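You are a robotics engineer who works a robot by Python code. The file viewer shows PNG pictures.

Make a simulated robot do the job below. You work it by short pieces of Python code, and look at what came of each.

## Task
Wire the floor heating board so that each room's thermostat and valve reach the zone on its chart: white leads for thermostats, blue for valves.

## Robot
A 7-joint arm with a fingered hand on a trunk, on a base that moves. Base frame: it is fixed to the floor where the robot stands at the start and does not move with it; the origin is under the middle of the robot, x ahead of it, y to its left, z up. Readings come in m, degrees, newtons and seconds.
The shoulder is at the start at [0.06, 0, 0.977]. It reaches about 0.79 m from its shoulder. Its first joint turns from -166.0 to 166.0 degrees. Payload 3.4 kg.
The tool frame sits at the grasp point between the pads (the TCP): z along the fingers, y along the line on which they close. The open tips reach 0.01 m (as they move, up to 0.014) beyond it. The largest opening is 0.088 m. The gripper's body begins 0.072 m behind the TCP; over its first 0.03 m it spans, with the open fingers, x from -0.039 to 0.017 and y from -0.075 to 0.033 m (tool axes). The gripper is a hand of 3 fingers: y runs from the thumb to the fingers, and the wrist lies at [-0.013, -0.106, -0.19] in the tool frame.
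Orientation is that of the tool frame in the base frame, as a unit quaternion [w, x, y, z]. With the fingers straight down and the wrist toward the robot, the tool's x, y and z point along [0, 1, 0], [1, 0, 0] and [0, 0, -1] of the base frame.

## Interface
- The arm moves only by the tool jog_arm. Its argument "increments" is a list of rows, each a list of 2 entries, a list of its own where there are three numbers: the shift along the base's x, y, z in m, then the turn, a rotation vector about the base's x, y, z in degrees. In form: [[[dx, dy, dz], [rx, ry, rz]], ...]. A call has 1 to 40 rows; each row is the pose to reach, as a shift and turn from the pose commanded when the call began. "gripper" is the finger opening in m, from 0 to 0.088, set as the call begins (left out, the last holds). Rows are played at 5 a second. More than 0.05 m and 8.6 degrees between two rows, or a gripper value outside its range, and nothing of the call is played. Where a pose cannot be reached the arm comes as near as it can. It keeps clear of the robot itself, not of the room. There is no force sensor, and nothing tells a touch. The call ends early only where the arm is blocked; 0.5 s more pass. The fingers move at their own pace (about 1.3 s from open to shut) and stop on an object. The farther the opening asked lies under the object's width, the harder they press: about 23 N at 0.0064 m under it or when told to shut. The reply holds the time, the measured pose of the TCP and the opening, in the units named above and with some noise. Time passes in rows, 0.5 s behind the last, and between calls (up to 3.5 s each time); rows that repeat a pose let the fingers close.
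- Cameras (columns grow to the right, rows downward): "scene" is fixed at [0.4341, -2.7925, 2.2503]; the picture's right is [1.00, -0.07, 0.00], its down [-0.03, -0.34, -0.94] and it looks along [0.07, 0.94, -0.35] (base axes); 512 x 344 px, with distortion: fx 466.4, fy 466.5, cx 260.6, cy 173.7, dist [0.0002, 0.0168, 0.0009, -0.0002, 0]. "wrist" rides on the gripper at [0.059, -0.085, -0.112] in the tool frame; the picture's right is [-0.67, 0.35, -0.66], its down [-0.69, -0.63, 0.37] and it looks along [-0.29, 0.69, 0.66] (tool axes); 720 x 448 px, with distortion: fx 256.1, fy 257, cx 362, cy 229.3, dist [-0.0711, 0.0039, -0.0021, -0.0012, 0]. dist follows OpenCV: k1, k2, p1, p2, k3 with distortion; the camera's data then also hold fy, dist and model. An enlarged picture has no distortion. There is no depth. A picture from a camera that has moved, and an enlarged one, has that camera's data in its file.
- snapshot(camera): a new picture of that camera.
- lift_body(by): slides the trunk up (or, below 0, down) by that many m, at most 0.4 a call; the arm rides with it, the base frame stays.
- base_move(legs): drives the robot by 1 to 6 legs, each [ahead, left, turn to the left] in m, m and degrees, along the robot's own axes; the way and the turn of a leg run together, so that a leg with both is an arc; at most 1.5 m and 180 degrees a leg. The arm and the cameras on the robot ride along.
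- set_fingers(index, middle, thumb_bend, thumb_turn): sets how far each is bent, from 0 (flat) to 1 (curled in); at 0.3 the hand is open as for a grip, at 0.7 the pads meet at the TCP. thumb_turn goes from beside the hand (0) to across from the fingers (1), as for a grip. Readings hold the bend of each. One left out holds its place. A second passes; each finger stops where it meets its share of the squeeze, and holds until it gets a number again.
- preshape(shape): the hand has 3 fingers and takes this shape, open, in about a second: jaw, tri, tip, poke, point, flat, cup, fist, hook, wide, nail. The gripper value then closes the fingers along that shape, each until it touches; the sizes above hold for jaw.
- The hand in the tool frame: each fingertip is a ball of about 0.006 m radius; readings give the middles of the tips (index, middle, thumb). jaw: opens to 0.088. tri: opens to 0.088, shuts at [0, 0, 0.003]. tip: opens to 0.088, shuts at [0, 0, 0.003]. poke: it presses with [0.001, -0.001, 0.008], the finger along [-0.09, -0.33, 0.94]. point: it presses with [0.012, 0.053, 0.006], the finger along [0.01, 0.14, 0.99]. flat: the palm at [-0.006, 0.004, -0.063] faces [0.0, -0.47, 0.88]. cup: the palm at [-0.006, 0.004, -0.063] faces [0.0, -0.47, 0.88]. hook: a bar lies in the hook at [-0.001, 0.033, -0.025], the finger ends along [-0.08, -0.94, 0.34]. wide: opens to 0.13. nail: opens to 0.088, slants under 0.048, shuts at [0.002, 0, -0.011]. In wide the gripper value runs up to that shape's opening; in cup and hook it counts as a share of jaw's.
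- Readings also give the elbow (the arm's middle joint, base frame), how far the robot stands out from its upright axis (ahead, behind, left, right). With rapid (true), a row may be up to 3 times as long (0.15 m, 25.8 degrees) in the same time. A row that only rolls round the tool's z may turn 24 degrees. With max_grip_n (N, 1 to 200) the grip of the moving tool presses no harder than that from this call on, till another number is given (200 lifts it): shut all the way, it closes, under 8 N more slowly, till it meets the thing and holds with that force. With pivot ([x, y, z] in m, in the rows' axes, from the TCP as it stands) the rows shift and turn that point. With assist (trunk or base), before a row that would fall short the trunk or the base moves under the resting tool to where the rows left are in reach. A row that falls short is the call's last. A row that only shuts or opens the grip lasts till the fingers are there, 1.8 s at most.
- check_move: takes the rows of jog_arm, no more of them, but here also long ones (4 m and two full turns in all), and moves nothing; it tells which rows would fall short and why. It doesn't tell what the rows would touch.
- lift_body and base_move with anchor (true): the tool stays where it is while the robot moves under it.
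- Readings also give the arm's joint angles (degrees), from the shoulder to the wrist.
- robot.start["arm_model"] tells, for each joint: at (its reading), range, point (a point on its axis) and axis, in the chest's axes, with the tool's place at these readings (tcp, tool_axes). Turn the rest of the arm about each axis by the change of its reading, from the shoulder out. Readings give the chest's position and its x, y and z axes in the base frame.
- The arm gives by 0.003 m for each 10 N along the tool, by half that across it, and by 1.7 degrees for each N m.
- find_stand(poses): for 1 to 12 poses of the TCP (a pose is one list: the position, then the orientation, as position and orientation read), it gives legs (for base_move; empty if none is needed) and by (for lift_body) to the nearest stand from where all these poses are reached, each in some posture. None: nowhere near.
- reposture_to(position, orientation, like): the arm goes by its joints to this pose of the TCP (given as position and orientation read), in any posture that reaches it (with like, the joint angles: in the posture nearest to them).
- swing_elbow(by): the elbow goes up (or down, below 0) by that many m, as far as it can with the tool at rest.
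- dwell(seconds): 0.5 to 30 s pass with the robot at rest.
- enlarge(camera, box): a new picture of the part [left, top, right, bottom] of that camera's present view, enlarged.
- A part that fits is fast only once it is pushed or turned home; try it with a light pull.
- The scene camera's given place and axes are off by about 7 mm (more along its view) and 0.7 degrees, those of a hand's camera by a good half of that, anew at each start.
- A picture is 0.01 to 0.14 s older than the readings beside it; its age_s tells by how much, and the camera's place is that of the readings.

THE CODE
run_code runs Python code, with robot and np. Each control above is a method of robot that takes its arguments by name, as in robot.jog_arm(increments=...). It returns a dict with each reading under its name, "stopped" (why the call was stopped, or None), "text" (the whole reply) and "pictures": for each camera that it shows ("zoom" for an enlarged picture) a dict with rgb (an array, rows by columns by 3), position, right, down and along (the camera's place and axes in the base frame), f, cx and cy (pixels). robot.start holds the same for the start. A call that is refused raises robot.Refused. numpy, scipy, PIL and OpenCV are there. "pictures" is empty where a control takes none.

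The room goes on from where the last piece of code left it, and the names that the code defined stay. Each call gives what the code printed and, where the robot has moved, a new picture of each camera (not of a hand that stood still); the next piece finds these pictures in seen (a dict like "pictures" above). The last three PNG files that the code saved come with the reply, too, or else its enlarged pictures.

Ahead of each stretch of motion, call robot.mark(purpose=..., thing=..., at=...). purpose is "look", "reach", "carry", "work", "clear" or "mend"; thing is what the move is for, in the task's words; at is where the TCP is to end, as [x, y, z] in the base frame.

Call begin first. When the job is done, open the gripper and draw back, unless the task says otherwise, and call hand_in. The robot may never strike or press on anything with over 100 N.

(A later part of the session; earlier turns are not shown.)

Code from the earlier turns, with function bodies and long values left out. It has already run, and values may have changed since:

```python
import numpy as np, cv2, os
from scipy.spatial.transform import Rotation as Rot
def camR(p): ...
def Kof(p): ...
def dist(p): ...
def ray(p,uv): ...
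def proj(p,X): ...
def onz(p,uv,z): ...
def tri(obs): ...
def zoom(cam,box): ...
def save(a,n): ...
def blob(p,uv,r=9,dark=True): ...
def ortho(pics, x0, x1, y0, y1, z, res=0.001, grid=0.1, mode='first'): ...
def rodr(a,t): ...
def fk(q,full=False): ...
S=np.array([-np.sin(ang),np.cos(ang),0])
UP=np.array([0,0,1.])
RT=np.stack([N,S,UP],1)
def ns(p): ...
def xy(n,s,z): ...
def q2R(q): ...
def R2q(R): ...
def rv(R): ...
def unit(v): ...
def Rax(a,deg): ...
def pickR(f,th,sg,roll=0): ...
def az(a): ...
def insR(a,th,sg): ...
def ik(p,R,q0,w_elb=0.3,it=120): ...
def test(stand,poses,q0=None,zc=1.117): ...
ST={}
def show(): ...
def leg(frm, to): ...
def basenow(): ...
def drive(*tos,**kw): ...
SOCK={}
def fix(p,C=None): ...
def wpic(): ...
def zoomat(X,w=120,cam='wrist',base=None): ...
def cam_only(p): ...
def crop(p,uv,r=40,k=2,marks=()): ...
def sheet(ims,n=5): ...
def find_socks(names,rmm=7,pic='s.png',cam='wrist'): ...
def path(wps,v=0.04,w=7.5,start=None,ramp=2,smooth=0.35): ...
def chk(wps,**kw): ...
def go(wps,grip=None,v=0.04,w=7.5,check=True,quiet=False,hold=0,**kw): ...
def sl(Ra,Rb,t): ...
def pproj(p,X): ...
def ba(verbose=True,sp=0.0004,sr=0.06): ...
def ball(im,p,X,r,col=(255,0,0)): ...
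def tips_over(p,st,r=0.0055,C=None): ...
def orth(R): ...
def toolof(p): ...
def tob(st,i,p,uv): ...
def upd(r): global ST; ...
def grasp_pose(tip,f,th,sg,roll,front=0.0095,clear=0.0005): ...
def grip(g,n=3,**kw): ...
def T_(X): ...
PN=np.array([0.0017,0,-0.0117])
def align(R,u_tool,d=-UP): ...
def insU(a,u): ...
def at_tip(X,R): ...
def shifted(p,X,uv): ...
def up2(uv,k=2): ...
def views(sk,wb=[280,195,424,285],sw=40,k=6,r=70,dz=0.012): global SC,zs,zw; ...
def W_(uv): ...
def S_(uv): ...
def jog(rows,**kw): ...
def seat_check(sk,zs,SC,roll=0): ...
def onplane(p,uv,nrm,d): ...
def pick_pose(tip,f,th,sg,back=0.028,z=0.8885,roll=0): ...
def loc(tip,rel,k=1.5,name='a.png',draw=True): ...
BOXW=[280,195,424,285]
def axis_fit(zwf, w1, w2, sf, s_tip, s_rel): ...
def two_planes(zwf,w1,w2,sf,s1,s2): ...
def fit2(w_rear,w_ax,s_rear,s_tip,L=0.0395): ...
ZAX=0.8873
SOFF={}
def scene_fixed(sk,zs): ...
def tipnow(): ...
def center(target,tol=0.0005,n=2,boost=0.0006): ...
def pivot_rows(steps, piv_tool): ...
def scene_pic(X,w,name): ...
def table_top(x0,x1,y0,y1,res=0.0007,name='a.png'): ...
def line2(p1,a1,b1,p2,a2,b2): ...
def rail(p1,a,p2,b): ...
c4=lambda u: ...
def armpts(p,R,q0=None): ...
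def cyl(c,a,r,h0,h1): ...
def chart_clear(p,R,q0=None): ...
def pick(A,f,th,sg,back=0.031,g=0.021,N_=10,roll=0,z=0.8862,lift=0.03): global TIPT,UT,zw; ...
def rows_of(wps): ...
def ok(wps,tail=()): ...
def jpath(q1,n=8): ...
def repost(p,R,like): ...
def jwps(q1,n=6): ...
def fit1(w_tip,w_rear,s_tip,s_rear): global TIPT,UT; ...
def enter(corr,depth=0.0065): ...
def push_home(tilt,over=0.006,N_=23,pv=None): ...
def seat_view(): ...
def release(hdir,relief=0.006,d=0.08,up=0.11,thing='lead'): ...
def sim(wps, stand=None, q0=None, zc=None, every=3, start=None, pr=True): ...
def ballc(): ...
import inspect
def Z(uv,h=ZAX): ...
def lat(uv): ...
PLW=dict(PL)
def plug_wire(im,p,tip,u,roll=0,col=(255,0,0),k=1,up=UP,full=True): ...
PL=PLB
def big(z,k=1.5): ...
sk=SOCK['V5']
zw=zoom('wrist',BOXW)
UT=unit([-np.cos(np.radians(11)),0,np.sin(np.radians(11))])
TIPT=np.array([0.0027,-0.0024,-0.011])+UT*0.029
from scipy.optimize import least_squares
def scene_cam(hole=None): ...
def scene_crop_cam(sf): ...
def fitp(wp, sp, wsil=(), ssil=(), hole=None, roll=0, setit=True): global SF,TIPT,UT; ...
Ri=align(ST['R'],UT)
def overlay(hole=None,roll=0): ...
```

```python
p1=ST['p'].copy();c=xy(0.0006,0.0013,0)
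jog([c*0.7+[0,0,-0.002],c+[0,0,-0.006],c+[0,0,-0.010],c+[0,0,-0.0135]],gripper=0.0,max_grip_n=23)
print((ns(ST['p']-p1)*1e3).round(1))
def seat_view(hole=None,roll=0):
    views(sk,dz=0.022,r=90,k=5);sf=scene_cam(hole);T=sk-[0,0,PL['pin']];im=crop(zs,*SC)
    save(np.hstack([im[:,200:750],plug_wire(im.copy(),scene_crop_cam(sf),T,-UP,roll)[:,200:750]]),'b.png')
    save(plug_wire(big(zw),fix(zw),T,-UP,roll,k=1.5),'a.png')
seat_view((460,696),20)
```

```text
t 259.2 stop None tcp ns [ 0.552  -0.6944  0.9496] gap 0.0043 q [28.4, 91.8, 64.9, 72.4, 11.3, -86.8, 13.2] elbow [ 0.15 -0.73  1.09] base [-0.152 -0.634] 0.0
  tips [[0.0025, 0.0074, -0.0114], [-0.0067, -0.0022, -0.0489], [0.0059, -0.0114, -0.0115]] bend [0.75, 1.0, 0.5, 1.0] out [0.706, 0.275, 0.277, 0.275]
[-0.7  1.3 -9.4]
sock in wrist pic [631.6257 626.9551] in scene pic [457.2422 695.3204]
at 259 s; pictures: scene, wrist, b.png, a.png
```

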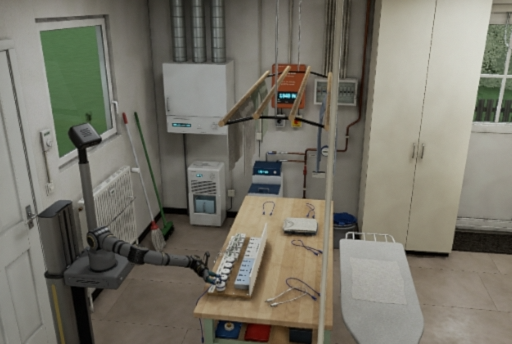

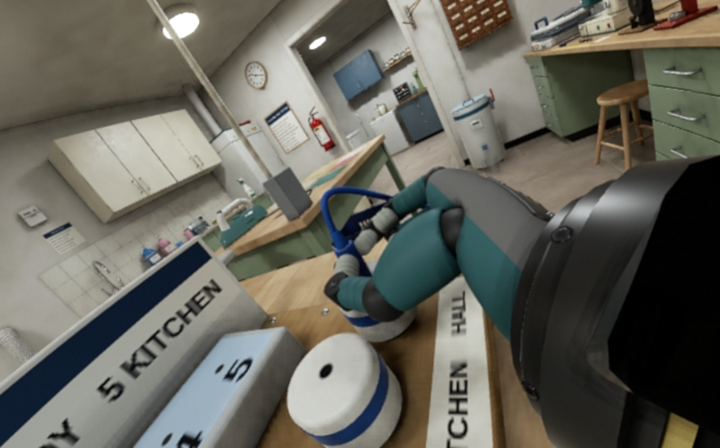

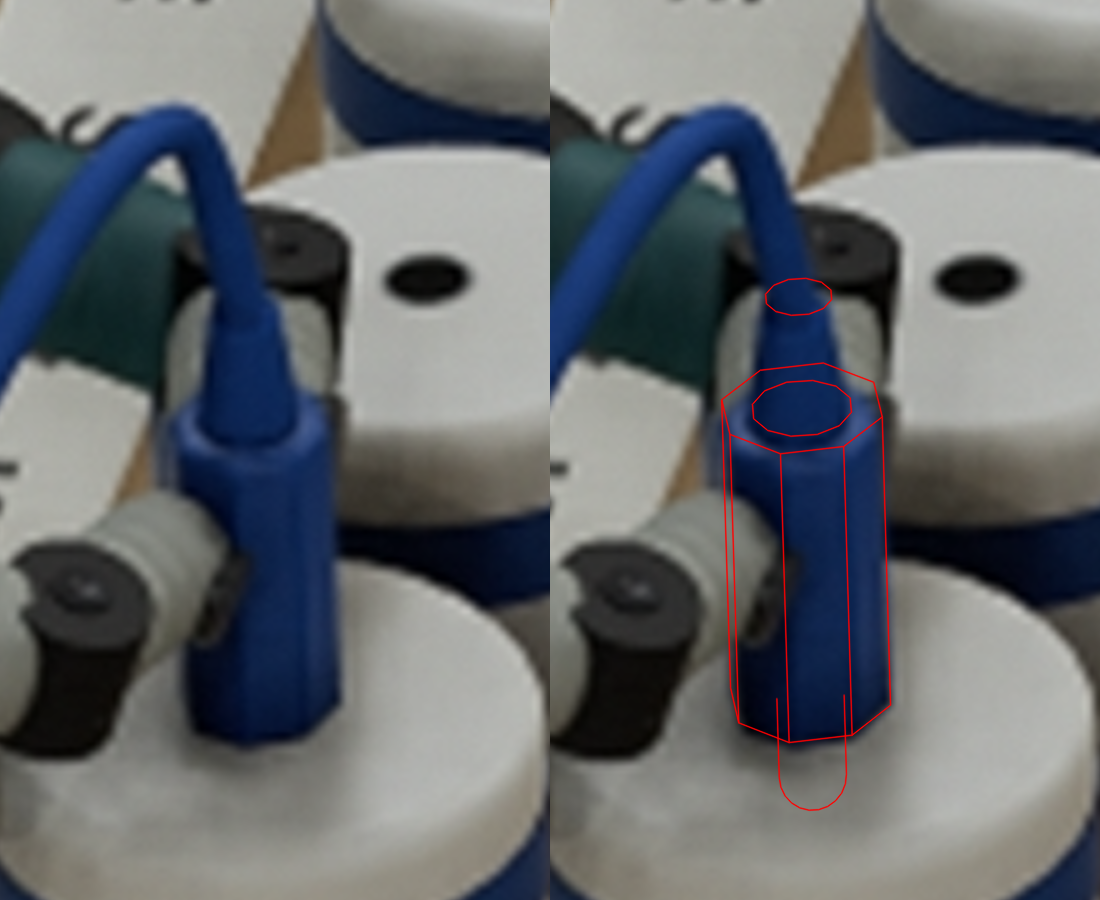

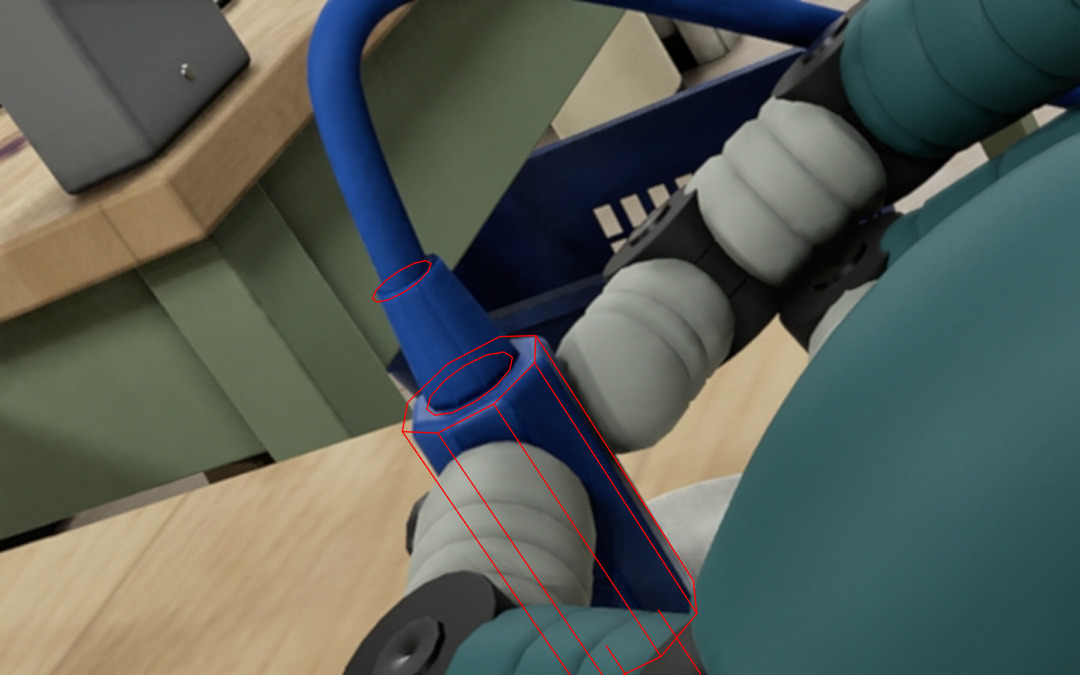

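```python
release(28,thing='blue lead at the HALL valve',d=0.09,up=0.13)
tl=table_top(0.5,1.15,-1.05,-0.25,res=0.0008,name='a.png')
scene_pic(xy(0.55,-0.62,0.86),90,'b.png')
```

```text
t 262.2 stop None tcp ns [ 0.4718 -0.6525  1.0798] gap 0.0236 q [39.3, 76.9, 78.7, 103.6, 21.0, -105.6, 5.0] elbow [ 0.13 -0.77  1.16] base [-0.152 -0.634] 0.0
  tips [[0.0021, 0.0173, -0.01], [-0.0077, -0.002, -0.04], [0.0009, -0.018, -0.0111]] bend [0.71, 0.93, 0.5, 1.0] out [0.624, 0.275, 0.277, 0.275]
  err mm [-0.8 -0.4  0.2] deg [0.08 0.14 0.1 ] rows 7
at 263 s; pictures: scene, wrist, a.png, b.png
```

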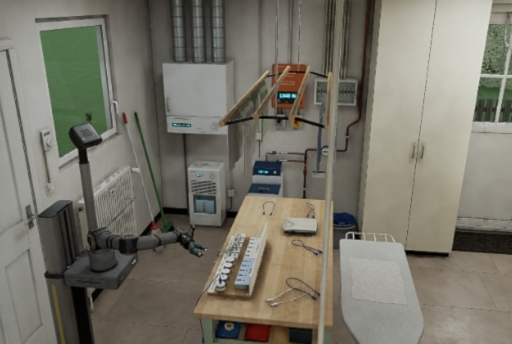

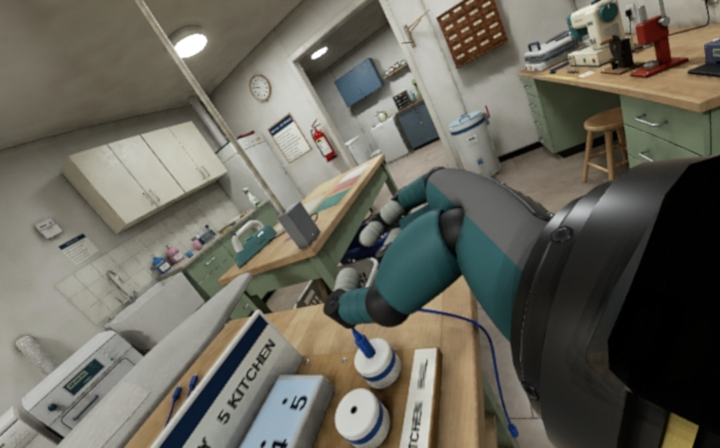

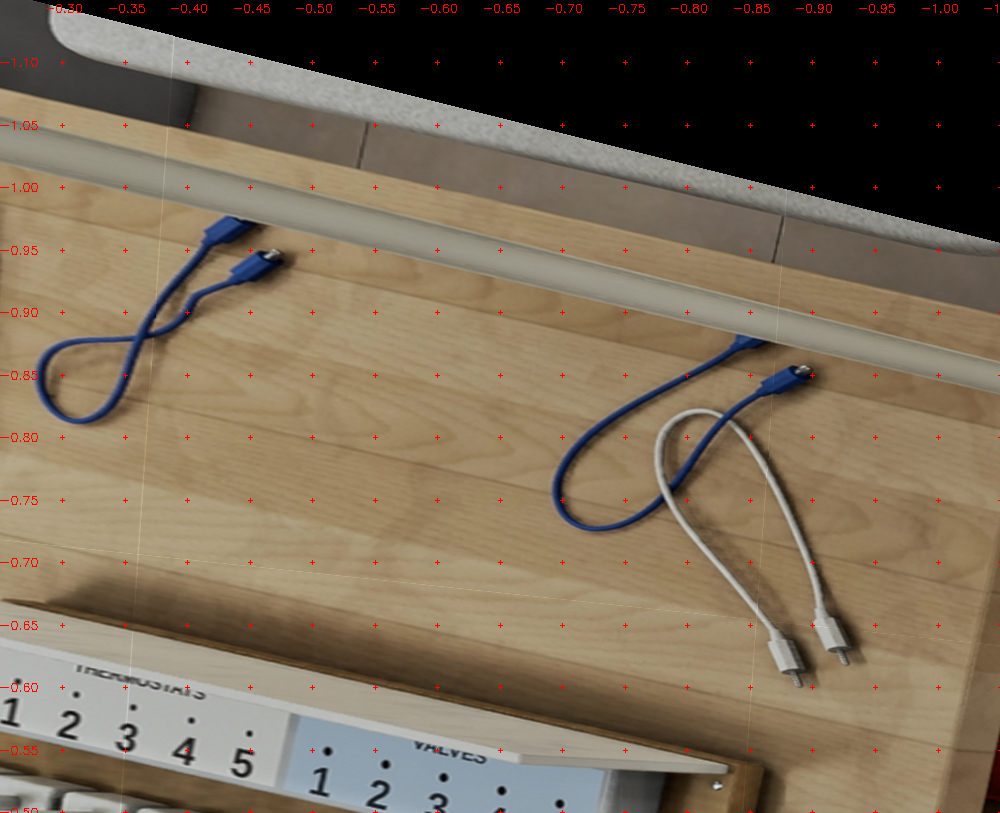

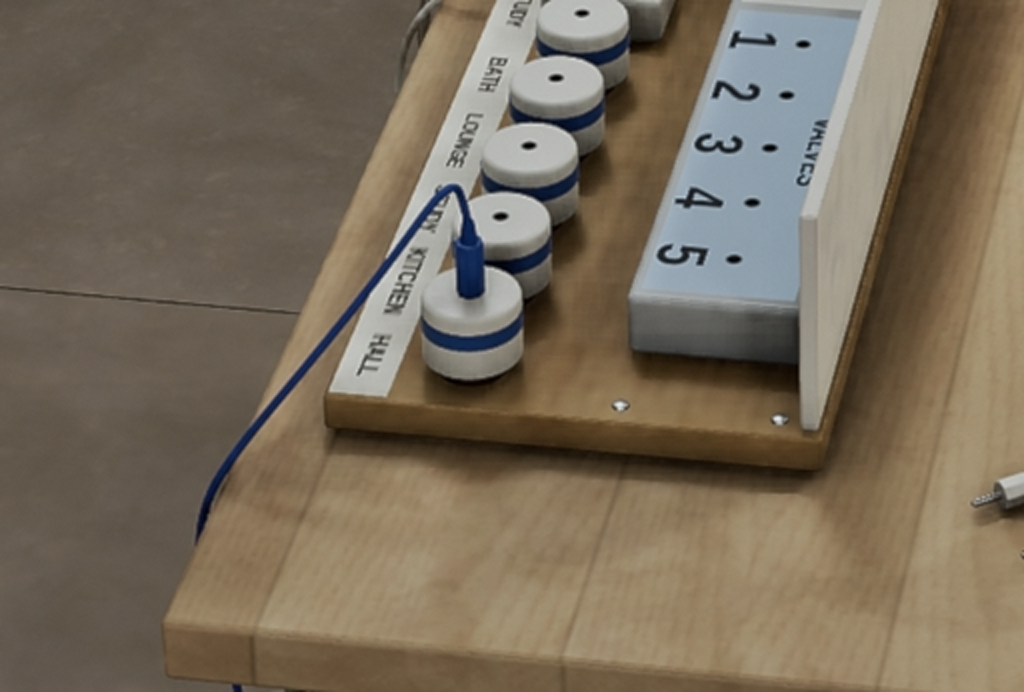

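```python
PL=PLW
A=np.array([0.600,-0.889,ZAX]);f=unit([-0.91,-0.41,0])
pg,Rg=pick_pose(A,f,16,-1,0.0315,0.8862);print(ns(pg))
for st in [(0.12,-0.68,0),(0.15,-0.62,0)]:
    print(st)
    q=sim([(pg+[0,0,0.06],Rg),(pg,Rg)],stand=st,every=5)
    Rl=align(insR(-15,0,-1),unit([-0.82,0.55,-0.12]))
    q2=sim([(pg+[0,0,0.04],sl(Rg,Rl,0.04)),(xy(0.86,-0.66,1.08),sl(Rg,Rl,0.6)),(xy(0.85,-0.60,1.2),Rl),(xy(0.72,-0.58,1.45),Rl)],stand=st,q0=q,every=5)
```

```text
[ 0.7957 -0.7263  0.8754]
(0.12, -0.68, 0)
0 [  40.   76.   79.  104.   22. -104.    3.] err 0.000 elb [ 0.4  -0.82  1.17] wr [ 0.57 -0.57  1.1 ]
5 [ 41.  72.  84.  93.  44. -90. -35.] err 0.000 elb [ 0.39 -0.82  1.19] wr [ 0.62 -0.61  1.16]
10 [ 27.  76.  80.  62.  61. -87. -79.] err 0.000 elb [ 0.42 -0.77  1.17] wr [ 0.7  -0.62  1.17]
15 [  -3.   93.   74.    5.   65.  -81. -119.] err 0.012 elb [ 0.44 -0.63  1.09] wr [ 0.75 -0.62  1.07]
16 [  -3.   94.   74.    5.   65.  -80. -118.] err 0.013 elb [ 0.44 -0.63  1.08] wr [ 0.75 -0.62  1.06]
0 [  -1.   92.   74.   10.   65.  -81. -116.] err 0.000 elb [ 0.44 -0.64  1.09] wr [ 0.75 -0.62  1.08]
5 [ -85.   88.   92.    2.   82.  -60. -169.] err 0.916 elb [ 0.17 -0.42  1.12] wr [ 0.22 -0.11  1.13]
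10 [-164.   43.  128.    2.  119.  -89. -172.] err 1.210 elb [ 0.02 -0.66  1.32] wr [-0.19 -0.58  1.53]
15 [ 164.  -84.  147.    2.  164. -115.  -55.] err 0.216 elb [ 0.44 -0.63  1.11] wr [ 0.73 -0.53  1.16]
20 [ 164.  -84.  147.    2.  164. -115.  -47.] err 0.331 elb [ 0.44 -0.63  1.11] wr [ 0.73 -0.53  1.16]
25 [ 164.  -84.  147.    2.  164. -115.  -71.] err 0.456 elb [ 0.44 -0.63  1.11] wr [ 0.73 -0.53  1.16]
(0.15, -0.62, 0)
0 [  41.   76.   79.  104.   22. -104.    3.] err 0.000 elb [ 0.43 -0.76  1.17] wr [ 0.6  -0.51  1.1 ]
5 [ 50.  71.  85.  99.  44. -87. -34.] err 0.000 elb [ 0.4  -0.79  1.19] wr [ 0.63 -0.58  1.16]
10 [ 41.  73.  80.  76.  63. -85. -78.] err 0.000 elb [ 0.42 -0.76  1.18] wr [ 0.7  -0.62  1.17]
15 [  22.   86.   71.   44.   67.  -84. -107.] err 0.000 elb [ 0.46 -0.69  1.12] wr [ 0.77 -0.62  1.07]
16 [  22.   87.   71.   43.   66.  -83. -106.] err 0.000 elb [ 0.46 -0.69  1.11] wr [ 0.77 -0.62  1.06]
0 [  24.   86.   71.   46.   67.  -84. -105.] err 0.000 elb [ 0.46 -0.69  1.12] wr [ 0.76 -0.62  1.08]
5 [ 39.  77.  85.  64.  71. -79. -80.] err 0.000 elb [ 0.43 -0.75  1.17] wr [ 0.72 -0.65  1.19]
10 [ 44.  76.  93.  76.  62. -67. -44.] err 0.000 elb [ 0.42 -0.77  1.17] wr [ 0.69 -0.63  1.21]
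15 [ 46.  78.  98.  91.  39. -68.   3.] err 0.000 elb [ 0.41 -0.78  1.17] wr [ 0.65 -0.58  1.22]
20 [ 42.  68. 111.  90.  42. -80.   9.] err 0.000 elb [ 0.41 -0.76  1.22] wr [ 0.59 -0.53  1.34]
25 [ 43.  54. 127.  81.  54. -91.  -4.] err 0.000 elb [ 0.37 -0.74  1.28] wr [ 0.51 -0.53  1.48]
at 263 s; pictures: none, as the robot has not moved
```

```python
robot.mark(purpose='reach',thing='white lead for the HALL thermostat',at=pg.tolist())
drive((0.19,-0.66,0))
w=[(pg+xy(0.01,0,0.145),sl(ST['R'],Rg,0.6)),(pg+[0,0,0.06],Rg)]
def along(w,ev=3):
    rows=path(w);q=None
    for i in list(range(0,len(rows),ev))+[len(rows)-1]:
        d,r_=rows[i];p_=ST['p']+d;R_=Rot.from_rotvec(np.radians(r_)).as_matrix()@ST['R']
        q=np.degrees(armpts(p_,R_,q)[0]);print(i,ns(p_).round(3),end=' ');chart_clear(p_,R_,q)
along(w+[(pg,Rg)]);print(ok(w))
```

```text
t 265.4 stop None tcp ns [ 0.8112 -0.6775  1.0802] gap 0.0236 q [39.2, 76.9, 78.6, 103.4, 20.9, -105.6, 5.1] elbow [ 0.47 -0.79  1.16] base [ 0.188 -0.66 ] 0.1
  tips [[0.0021, 0.0173, -0.01], [-0.0077, -0.002, -0.04], [0.0009, -0.018, -0.0111]] bend [0.71, 0.93, 0.5, 1.0] out [0.624, 0.28, 0.276, 0.274]
0 [ 0.811 -0.681  1.079] q [  38.   68.   73.  104.   31. -101.   10.] err 0.0 clear mm {'drum': 60, 'link7': 47, 'fore': 99, 'cam': 130}
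3 [ 0.811 -0.704  1.066] q [ 45.  62.  76. 106.  43. -89.  -9.] err 0.0 clear mm {'drum': 87, 'link7': 63, 'fore': 129, 'cam': 139}
6 [ 0.809 -0.722  1.041] q [ 48.  59.  76. 101.  58. -81. -33.] err 0.0 clear mm {'drum': 103, 'link7': 72, 'fore': 143, 'cam': 135}
9 [ 0.804 -0.727  1.011] q [ 43.  60.  72.  90.  71. -80. -59.] err 0.0 clear mm {'drum': 107, 'link7': 71, 'fore': 140, 'cam': 120}
12 [ 0.797 -0.726  0.967] q [ 32.  64.  65.  75.  81. -84. -84.] err 0.0 clear mm {'drum': 89, 'link7': 57, 'fore': 116, 'cam': 96}
15 [ 0.796 -0.726  0.889] q [ 24.  74.  57.  64.  82. -82. -92.] err 0.0 clear mm {'drum': 32, 'link7': 36, 'fore': 49, 'cam': 81}
16 [ 0.796 -0.726  0.875] q [ 23.  75.  55.  63.  82. -81. -92.] err 0.0 clear mm {'drum': 22, 'link7': 33, 'fore': 38, 'cam': 81}
(True, 'every row is in reach')
at 265 s; pictures: scene, wrist
```

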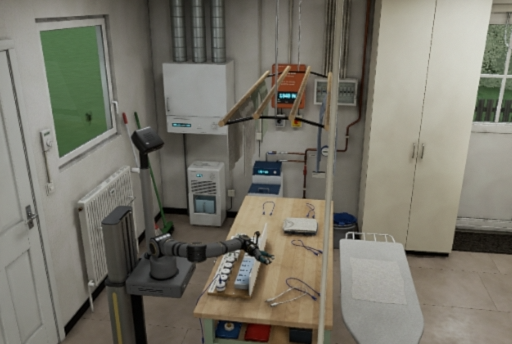

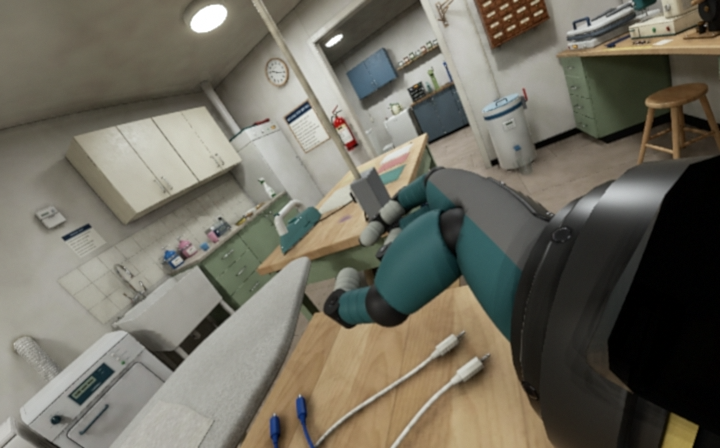

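```python
zw=zoom('wrist',[370,315,514,405]);save(big(zw),'a.png')
```

```text
at 265 s; pictures: a.png
```

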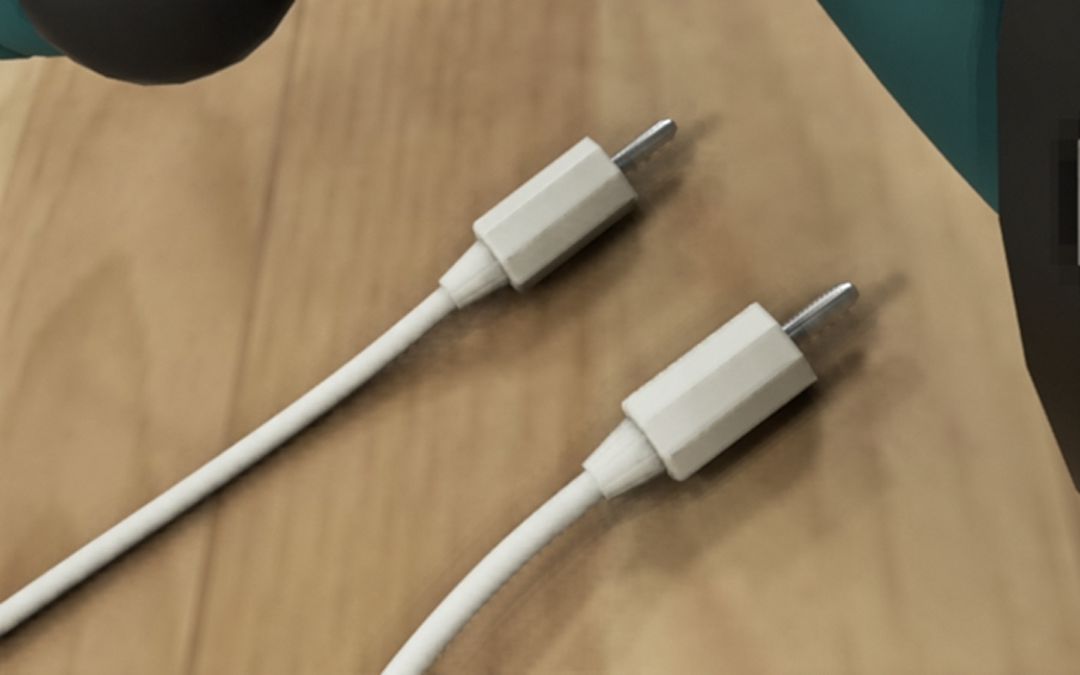

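```python
A,f=loc((855,290),(596,481));A2,f2=loc((674,125),(449,295),draw=False)
pg,Rg=pick_pose(A,f,15,-1,0.0315,0.8862)
w=[(pg+xy(0.01,0,0.145),sl(ST['R'],Rg,0.6)),(pg+[0,0,0.05],Rg),(pg+[0,0,0.022],Rg)]
chart_clear(pg,Rg)
go(w,grip=0.021)
zw=zoom('wrist',BOXW);save(plug_wire(big(zw),fix(zw),A,f,0,k=1.5),'b.png');chart_clear(pg,Rg)
```

```text
tip [ 0.7746 -0.7405  0.8873] len 49.1 f [-0.8145 -0.5801  0.    ]
tip [ 0.7998 -0.773   0.8873] len 49.4 f [-0.7996 -0.6006  0.    ]
q [ 27.  81.  67.  64.  71. -87. -92.] err 0.0 clear mm {'drum': 23, 'link7': 33, 'fore': 35, 'cam': 82}
t 269.1 stop None tcp ns [ 0.7979 -0.7262  0.8966] gap 0.0209 q [28.2, 81.1, 71.7, 63.7, 68.6, -90.5, -94.3] elbow [ 0.49 -0.75  1.14] base [ 0.188 -0.66 ] 0.1
  tips [[0.0031, 0.0159, -0.0108], [-0.0073, -0.003, -0.0395], [0.0009, -0.0162, -0.0116]] bend [0.71, 0.93, 0.5, 1.0] out [0.659, 0.28, 0.276, 0.274]
  err mm [ 1.5 -1.3 -0.7] deg [-0.16  0.01 -0.04] rows 16
q [ 27.  81.  67.  64.  71. -88. -92.] err 0.0 clear mm {'drum': 23, 'link7': 33, 'fore': 35, 'cam': 82}
at 269 s; pictures: scene, wrist, a.png, b.png
```

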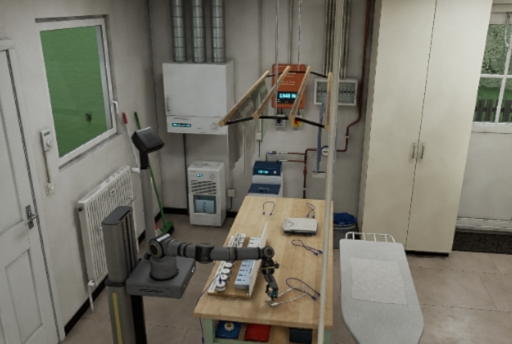

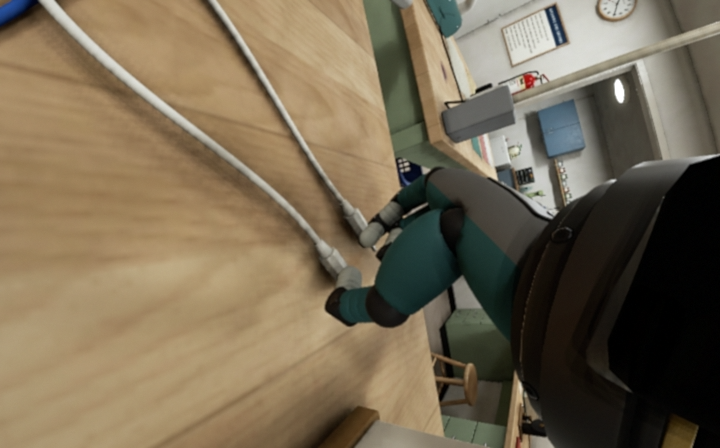

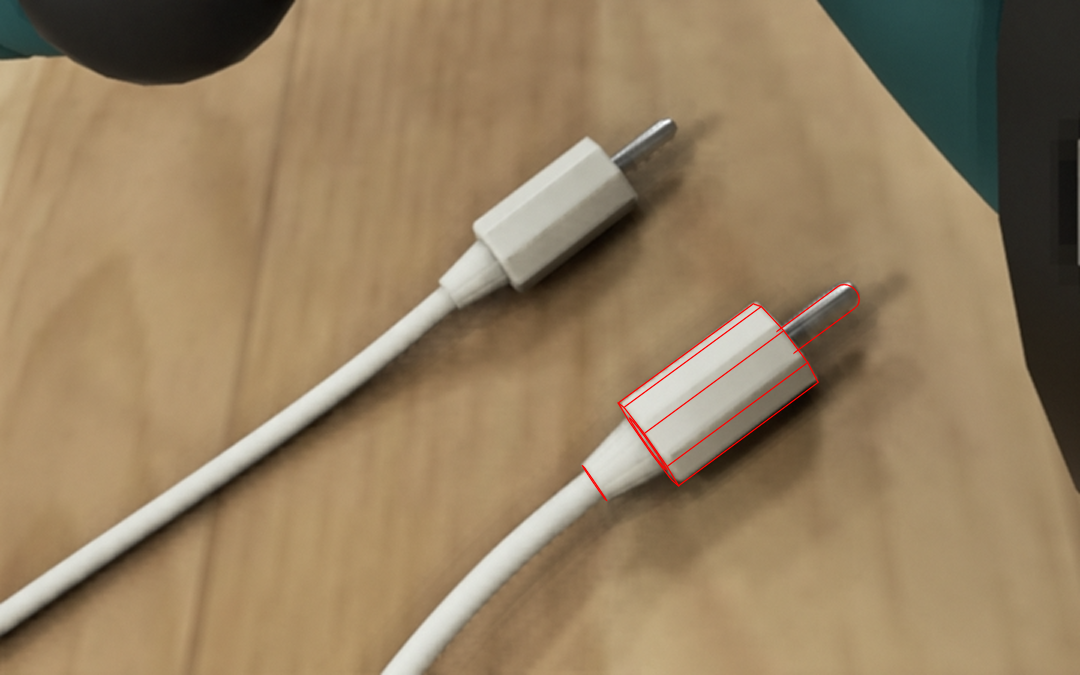

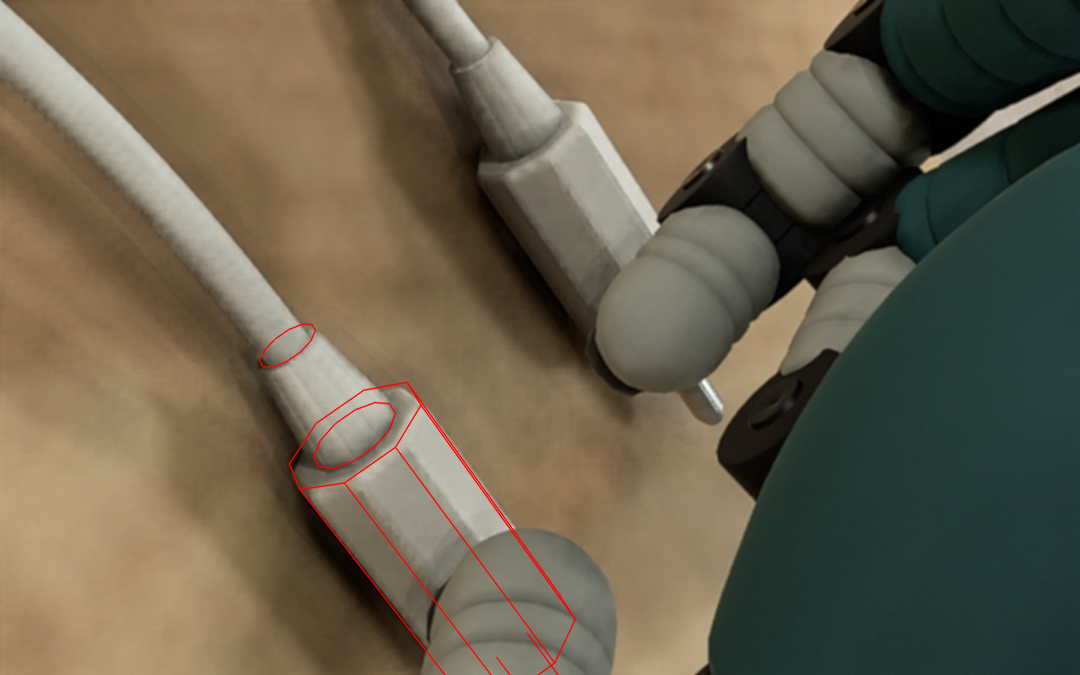

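```python
def pick(A,f,th,sg,back=0.031,g=0.021,N_=11,roll=0,z=0.8860,pre=None):
    global zw,UT,TIPT,pg,Rg
    pg,Rg=pick_pose(A,f,th,sg,back,z,roll)
    if pre is None: go([(pg,Rg)],v=0.012,grip=g)
    else:
        rows=path(pre+[(pg+[0,0,0.045],Rg),(pg+[0,0,0.012],Rg)]);last=rows[-1]
        rows+=[[(np.array(last[0])+[0,0,-d]).tolist(),last[1]] for d in(0.007,0.012)]
        assert len(rows)<=40,len(rows)
        t=robot.check_move(increments=rows)['text'];assert t.startswith('every'),t
        upd(robot.jog_arm(increments=rows,gripper=g));show();print('err',(ns(ST['p']-pg)*1e3).round(1))
    zw=zoom('wrist',BOXW);im0=plug_wire(zw['rgb'].copy(),fix(zw),A,f);print('pinch z',(ST['p']+ST['R']@PN)[2])
    assert np.linalg.norm(ST['p']-pg)<0.004 and not ST['stopped']
    grip(0.0,1,max_grip_n=N_);print('pinch z',(ST['p']+ST['R']@PN)[2])
    zw=zoom('wrist',BOXW);save(big(zw),'a.png');save(im0,'b.png')
    UT=ST['R'].T@f;TIPT=PN+UT*back;pg=ST['p'].copy();Rg=ST['R'].copy()
pick(A,f,15,-1,0.0315)
Rl=align(insR(-15,0,-1),unit([-0.82,0.55,-0.12]))
w=[(pg+xy(0.01,0.01,0.04),sl(Rg,Rl,0.04)),(xy(0.87,-0.66,1.08),sl(Rg,Rl,0.6)),(xy(0.88,-0.60,1.2),Rl),(xy(0.83,-0.58,1.35),Rl),(xy(0.73,-0.58,1.445),Rl)]
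sim(w,every=4);print(ok(w));along(w[:2],2)
```

```text
t 270.2 stop None tcp ns [ 0.7955 -0.7237  0.8776] gap 0.0214 q [28.0, 82.7, 70.2, 64.2, 67.8, -89.1, -92.2] elbow [ 0.49 -0.76  1.13] base [ 0.188 -0.66 ] 0.1
  tips [[0.0031, 0.0159, -0.0108], [-0.0073, -0.003, -0.0395], [0.0009, -0.0162, -0.0116]] bend [0.71, 0.93, 0.5, 1.0] out [0.657, 0.28, 0.276, 0.274]
  err mm [-0.9  1.2  2.4] deg [-0.15 -0.14 -0.03] rows 4
pinch z 0.8884445933393054
t 271.1 stop None tcp ns [ 0.7956 -0.7239  0.8776] gap 0.0128 q [28.0, 82.7, 70.2, 64.3, 67.7, -89.1, -92.1] elbow [ 0.49 -0.76  1.13] base [ 0.188 -0.66 ] 0.1
  tips [[0.0021, 0.0105, -0.0098], [-0.0073, -0.003, -0.0395], [0.0008, -0.0113, -0.0116]] bend [0.73, 0.93, 0.5, 1.0] out [0.657, 0.28, 0.276, 0.274]
pinch z 0.8884248177579993
0 [ 28.  82.  71.  65.  68. -90. -92.] err 0.000 elb [ 0.49 -0.75  1.14] wr [ 0.77 -0.61  1.08]
4 [ 36.  75.  83.  72.  71. -86. -76.] err 0.000 elb [ 0.47 -0.78  1.17] wr [ 0.75 -0.63  1.17]
8 [ 43.  74.  91.  81.  67. -77. -52.] err 0.000 elb [ 0.46 -0.81  1.18] wr [ 0.72 -0.64  1.2 ]
12 [ 46.  75.  95.  90.  54. -71. -21.] err 0.000 elb [ 0.45 -0.82  1.18] wr [ 0.69 -0.62  1.22]
16 [ 41.  77.  97.  92.  35. -74.  12.] err 0.000 elb [ 0.46 -0.8   1.17] wr [ 0.67 -0.57  1.22]
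20 [ 35.  67. 108.  86.  40. -82.  11.] err 0.000 elb [ 0.46 -0.77  1.22] wr [ 0.64 -0.54  1.33]
24 [ 37.  55. 123.  83.  51. -93.   2.] err 0.000 elb [ 0.43 -0.76  1.27] wr [ 0.55 -0.53  1.45]
26 [ 39.  53. 128.  85.  53. -97.   0.] err 0.000 elb [ 0.42 -0.76  1.28] wr [ 0.52 -0.53  1.47]
(True, 'every row is in reach')
0 [ 0.798 -0.721  0.889] q [ 27.  78.  66.  64.  74. -86. -91.] err 0.0 clear mm {'drum': 33, 'link7': 36, 'fore': 48, 'cam': 83}
2 [ 0.812 -0.708  0.939] q [ 29.  73.  69.  66.  78. -85. -86.] err 0.0 clear mm {'drum': 77, 'link7': 54, 'fore': 96, 'cam': 103}
4 [ 0.827 -0.694  0.986] q [ 33.  68.  73.  70.  81. -81. -76.] err 0.0 clear mm {'drum': 119, 'link7': 83, 'fore': 138, 'cam': 144}
6 [ 0.841 -0.682  1.028] q [ 37.  65.  77.  74.  82. -77. -66.] err 0.0 clear mm {'drum': 150, 'link7': 111, 'fore': 170, 'cam': 183}
8 [ 0.854 -0.671  1.06 ] q [ 40.  62.  80.  78.  81. -71. -53.] err 0.0 clear mm {'drum': 165, 'link7': 127, 'fore': 185, 'cam': 210}
10 [ 0.865 -0.663  1.078] q [ 43.  62.  81.  83.  76. -65. -37.] err 0.0 clear mm {'drum': 160, 'link7': 128, 'fore': 183, 'cam': 220}
12 [ 0.87 -0.66  1.08] q [ 45.  61.  81.  86.  72. -61. -28.] err 0.0 clear mm {'drum': 150, 'link7': 121, 'fore': 175, 'cam': 217}
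12 [ 0.87 -0.66  1.08] q [ 45.  61.  80.  86.  72. -61. -28.] err 0.0 clear mm {'drum': 150, 'link7': 121, 'fore': 175, 'cam': 217}
at 271 s; pictures: scene, wrist, a.png, b.png
```

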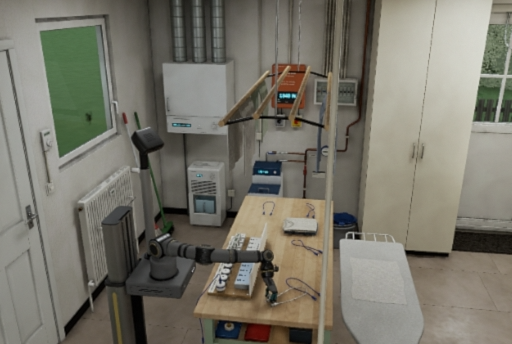

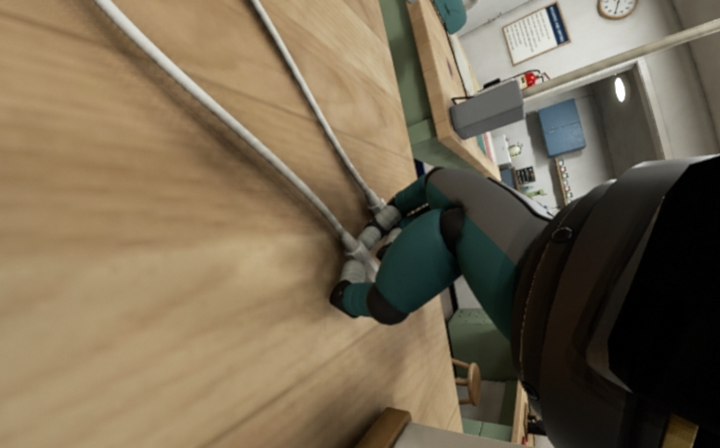

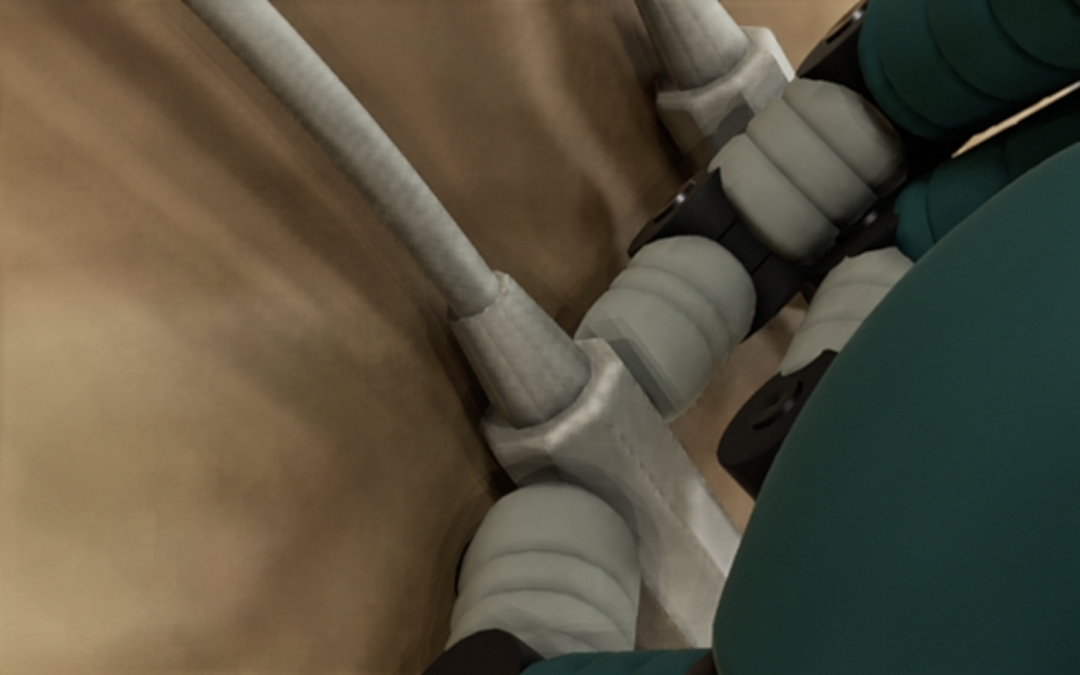

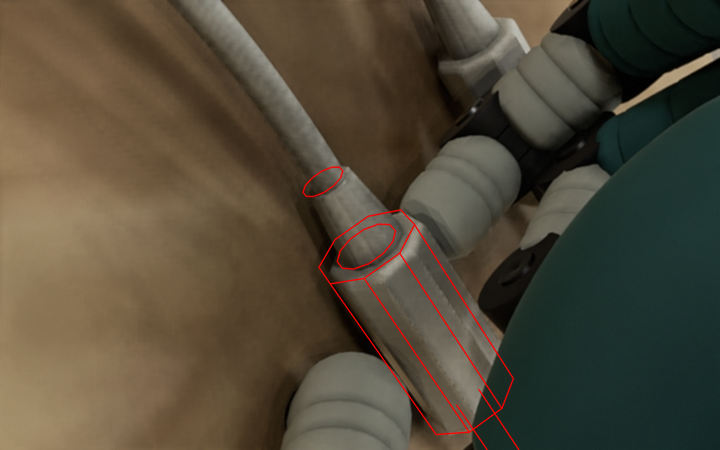

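```python
sk=SOCK['T1']
robot.mark(purpose='carry',thing='white lead to the HALL thermostat',at=(sk+[0,0,0.03]).tolist())
go(w)
zw=zoom('wrist',BOXW);save(big(zw),'a.png');scene_pic(xy(0.8,-0.6,1.1),170,'b.png')
```

```text
t 277.1 stop None tcp ns [ 0.7287 -0.5791  1.4418] gap 0.008 q [39.4, 53.4, 127.7, 86.3, 53.1, -97.1, 0.5] elbow [ 0.42 -0.76  1.28] base [ 0.188 -0.66 ] 0.1
  tips [[0.0031, 0.0086, -0.0113], [-0.0071, -0.0016, -0.0474], [0.0023, -0.0124, -0.011]] bend [0.74, 1.0, 0.5, 1.0] out [0.544, 0.28, 0.276, 0.274]
  err mm [-1.3  0.9 -3.2] deg [-0.37 -0.15  0.25] rows 27
at 278 s; pictures: scene, wrist, a.png, b.png
```

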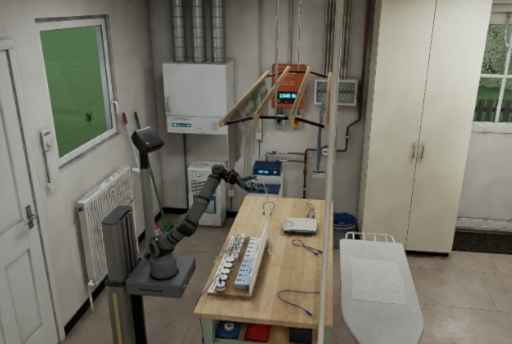

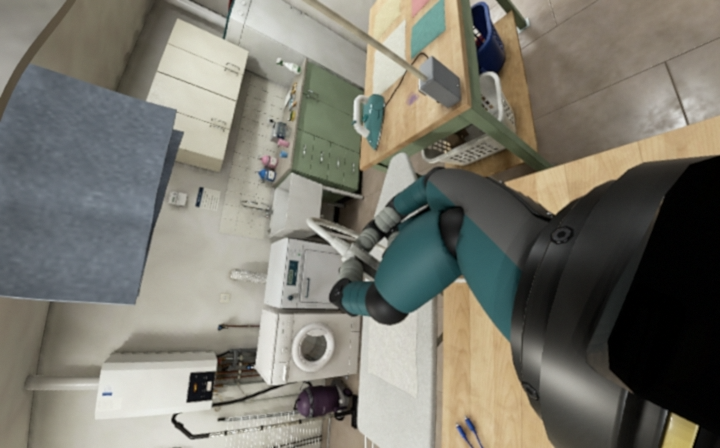

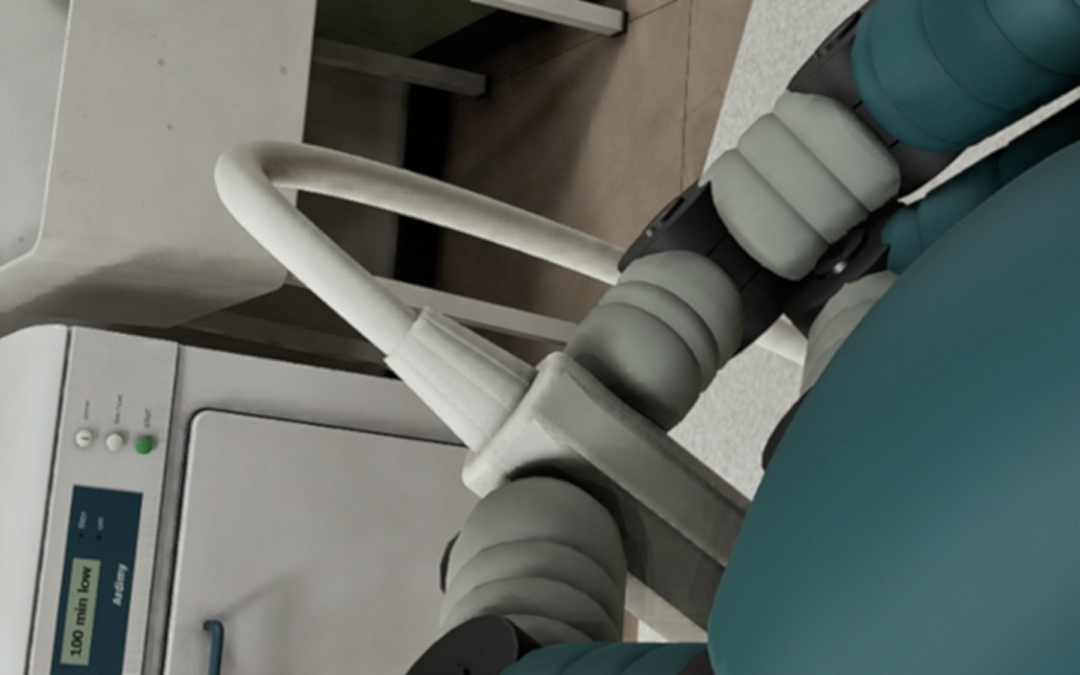

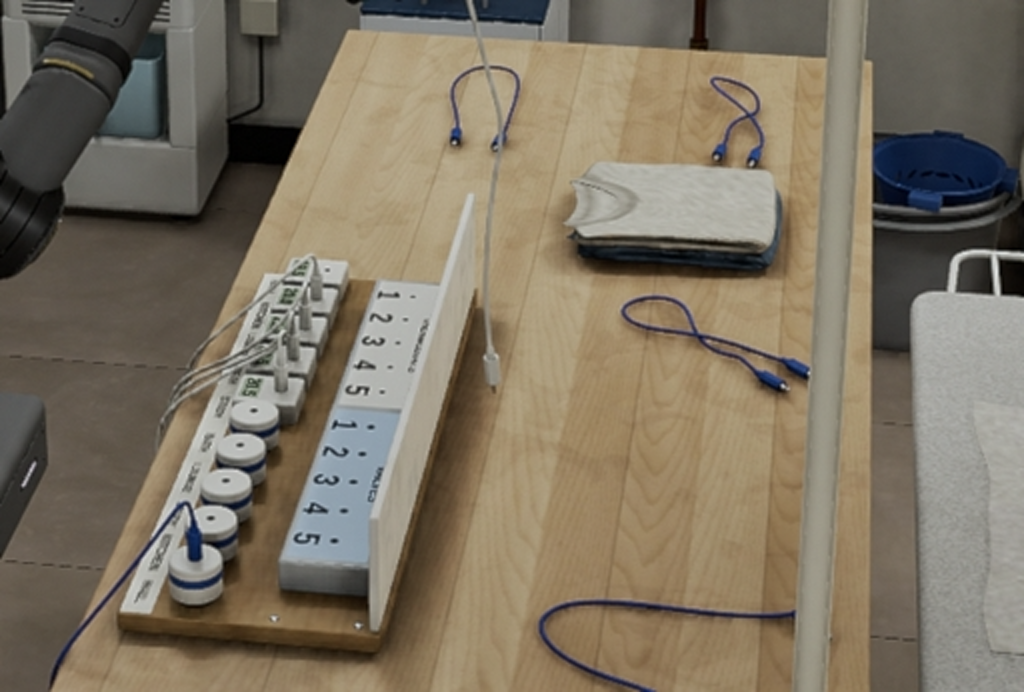

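```python
s_=zoomat(xy(0.8,-0.6,1.1),170,'scene');sf=fix(s_)
for s0 in(-0.59,-0.61,-0.63): print(ns(onplane(sf,up2((493,391)),S,s0)))
zwf=fix(zw);ST['p'],ST['R']=toolof(zw);yv=ST['R'][:,1]
def ontool(uv,y=-0.002): return onplane(zwf,W_(uv),yv,(ST['p']@yv+y))
a=ontool((406,334));b=ontool((506,413));print(T_(a),T_(b));a2=ontool((566,357));b2=ontool((748,497));d=ST['R'].T@unit(b2-a2);print(d,np.degrees(np.arctan2(d[2],-d[0])))
zs=zoomat(ST['p'],40,'scene');save(big(zs,2),'a.png')
tl=table_top(0.5,1.15,-1.1,-0.5,res=0.0008,name='b.png')
```

```text
[ 0.7812 -0.59    1.0551]
[ 0.7835 -0.61    1.0669]
[ 0.7857 -0.63    1.0786]
[19.6 -2.  -7.9] [ 9.7 -2.  -9.4]
[-0.9833  0.     -0.1818] -10.475364949631524
at 281 s; pictures: a.png, b.png
```

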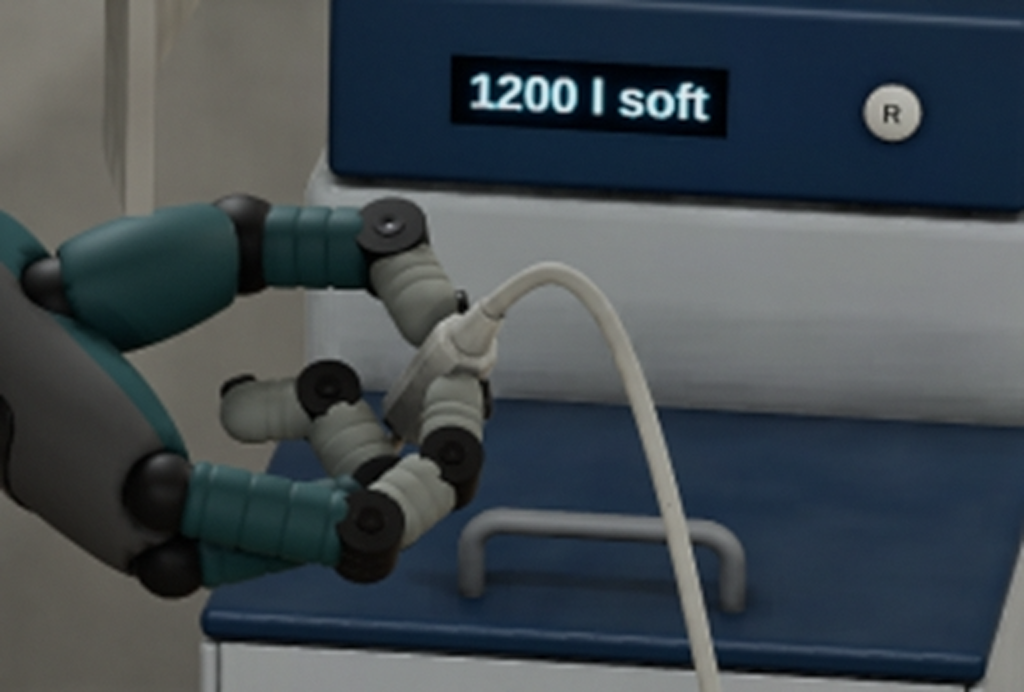

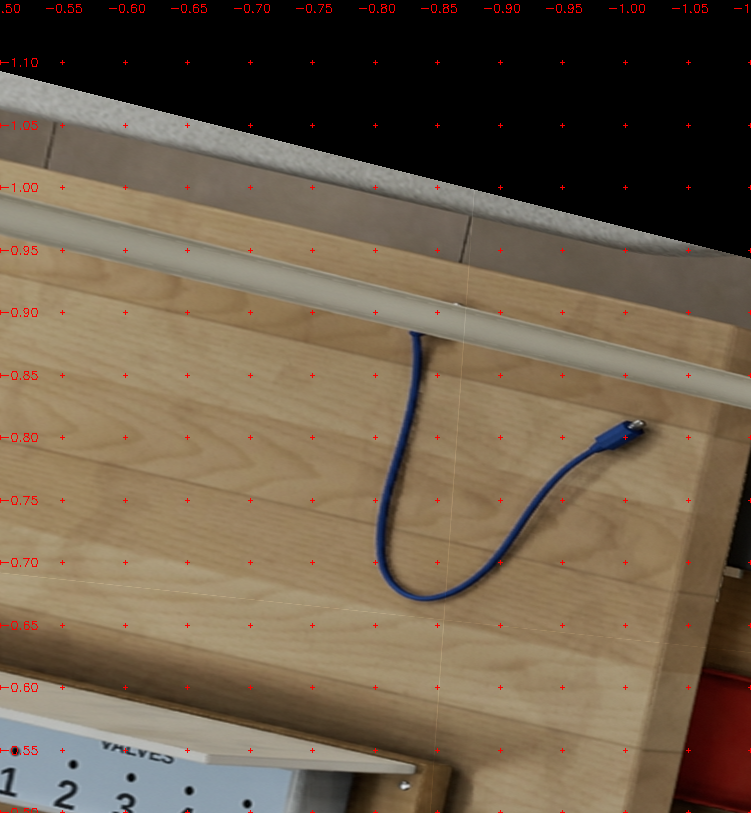

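```python
UT=unit(d);TIPT=np.array([0.0097,-0.002,-0.0094])+UT*0.0395
drive((-0.16,-0.13,0))
Ri=insR(10,8,-1);ph=at_tip(sk+[0,0,0.012],Ri)
w=[(xy(0.365,-0.14,1.27),sl(ST['R'],Ri,0.15)),(xy(0.42,-0.18,1.09),sl(ST['R'],Ri,0.5)),(ph+xy(-0.015,0,0.035),sl(ST['R'],Ri,0.95)),(ph,Ri)]
sim(w,every=4)
go(w)
views(sk,dz=0.022,r=90,k=5)
```

```text
t 288.6 stop None tcp ns [ 0.3767 -0.0514  1.4425] gap 0.0076 q [39.2, 53.3, 127.6, 86.1, 53.0, -97.1, 0.5] elbow [ 0.06 -0.23  1.28] base [-0.161 -0.133] -0.1
  tips [[0.0033, 0.0092, -0.01], [-0.0071, -0.0016, -0.0474], [0.0023, -0.0124, -0.011]] bend [0.74, 1.0, 0.5, 1.0] out [0.544, 0.262, 0.263, 0.281]
0 [ 42.  55. 129.  90.  53. -98.   1.] err 0.000 elb [ 0.07 -0.25  1.28] wr [ 0.17 -0.01  1.46]
4 [ 60.  72. 127. 120.  48. -98.   9.] err 0.000 elb [ 0.04 -0.33  1.21] wr [ 0.16 -0.06  1.34]
8 [ 68.  79. 104. 131.  30. -94.  17.] err 0.000 elb [ 0.03 -0.35  1.17] wr [ 0.19 -0.09  1.2 ]
12 [ 48.  81.  79. 107.  17. -94.  21.] err 0.000 elb [ 0.1  -0.3   1.15] wr [ 0.29 -0.06  1.08]
16 [ 17.  93.  69.  56.  14. -83.  14.] err 0.000 elb [ 0.16 -0.18  1.09] wr [ 0.41 -0.02  0.99]
17 [ 14.  95.  68.  51.  14. -81.  15.] err 0.000 elb [ 0.16 -0.17  1.08] wr [ 0.42 -0.02  0.98]
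t 292.9 stop None tcp ns [ 0.5855 -0.1597  0.9632] gap 0.007 q [13.4, 93.2, 64.8, 49.9, 17.2, -79.7, 15.8] elbow [ 0.15 -0.16  1.08] base [-0.161 -0.133] -0.1
  tips [[0.0026, 0.0098, -0.0112], [-0.0069, -0.0019, -0.0487], [0.0018, -0.0107, -0.0108]] bend [0.74, 1.0, 0.5, 1.0] out [0.749, 0.262, 0.262, 0.281]
  err mm [1.4 0.5 0.7] deg [ 0.02 -0.17  0.02] rows 18
sock in wrist pic [982.722  790.7719] in scene pic [450.9791 657.5751]
at 293 s; pictures: scene, wrist, a.png, b.png
```

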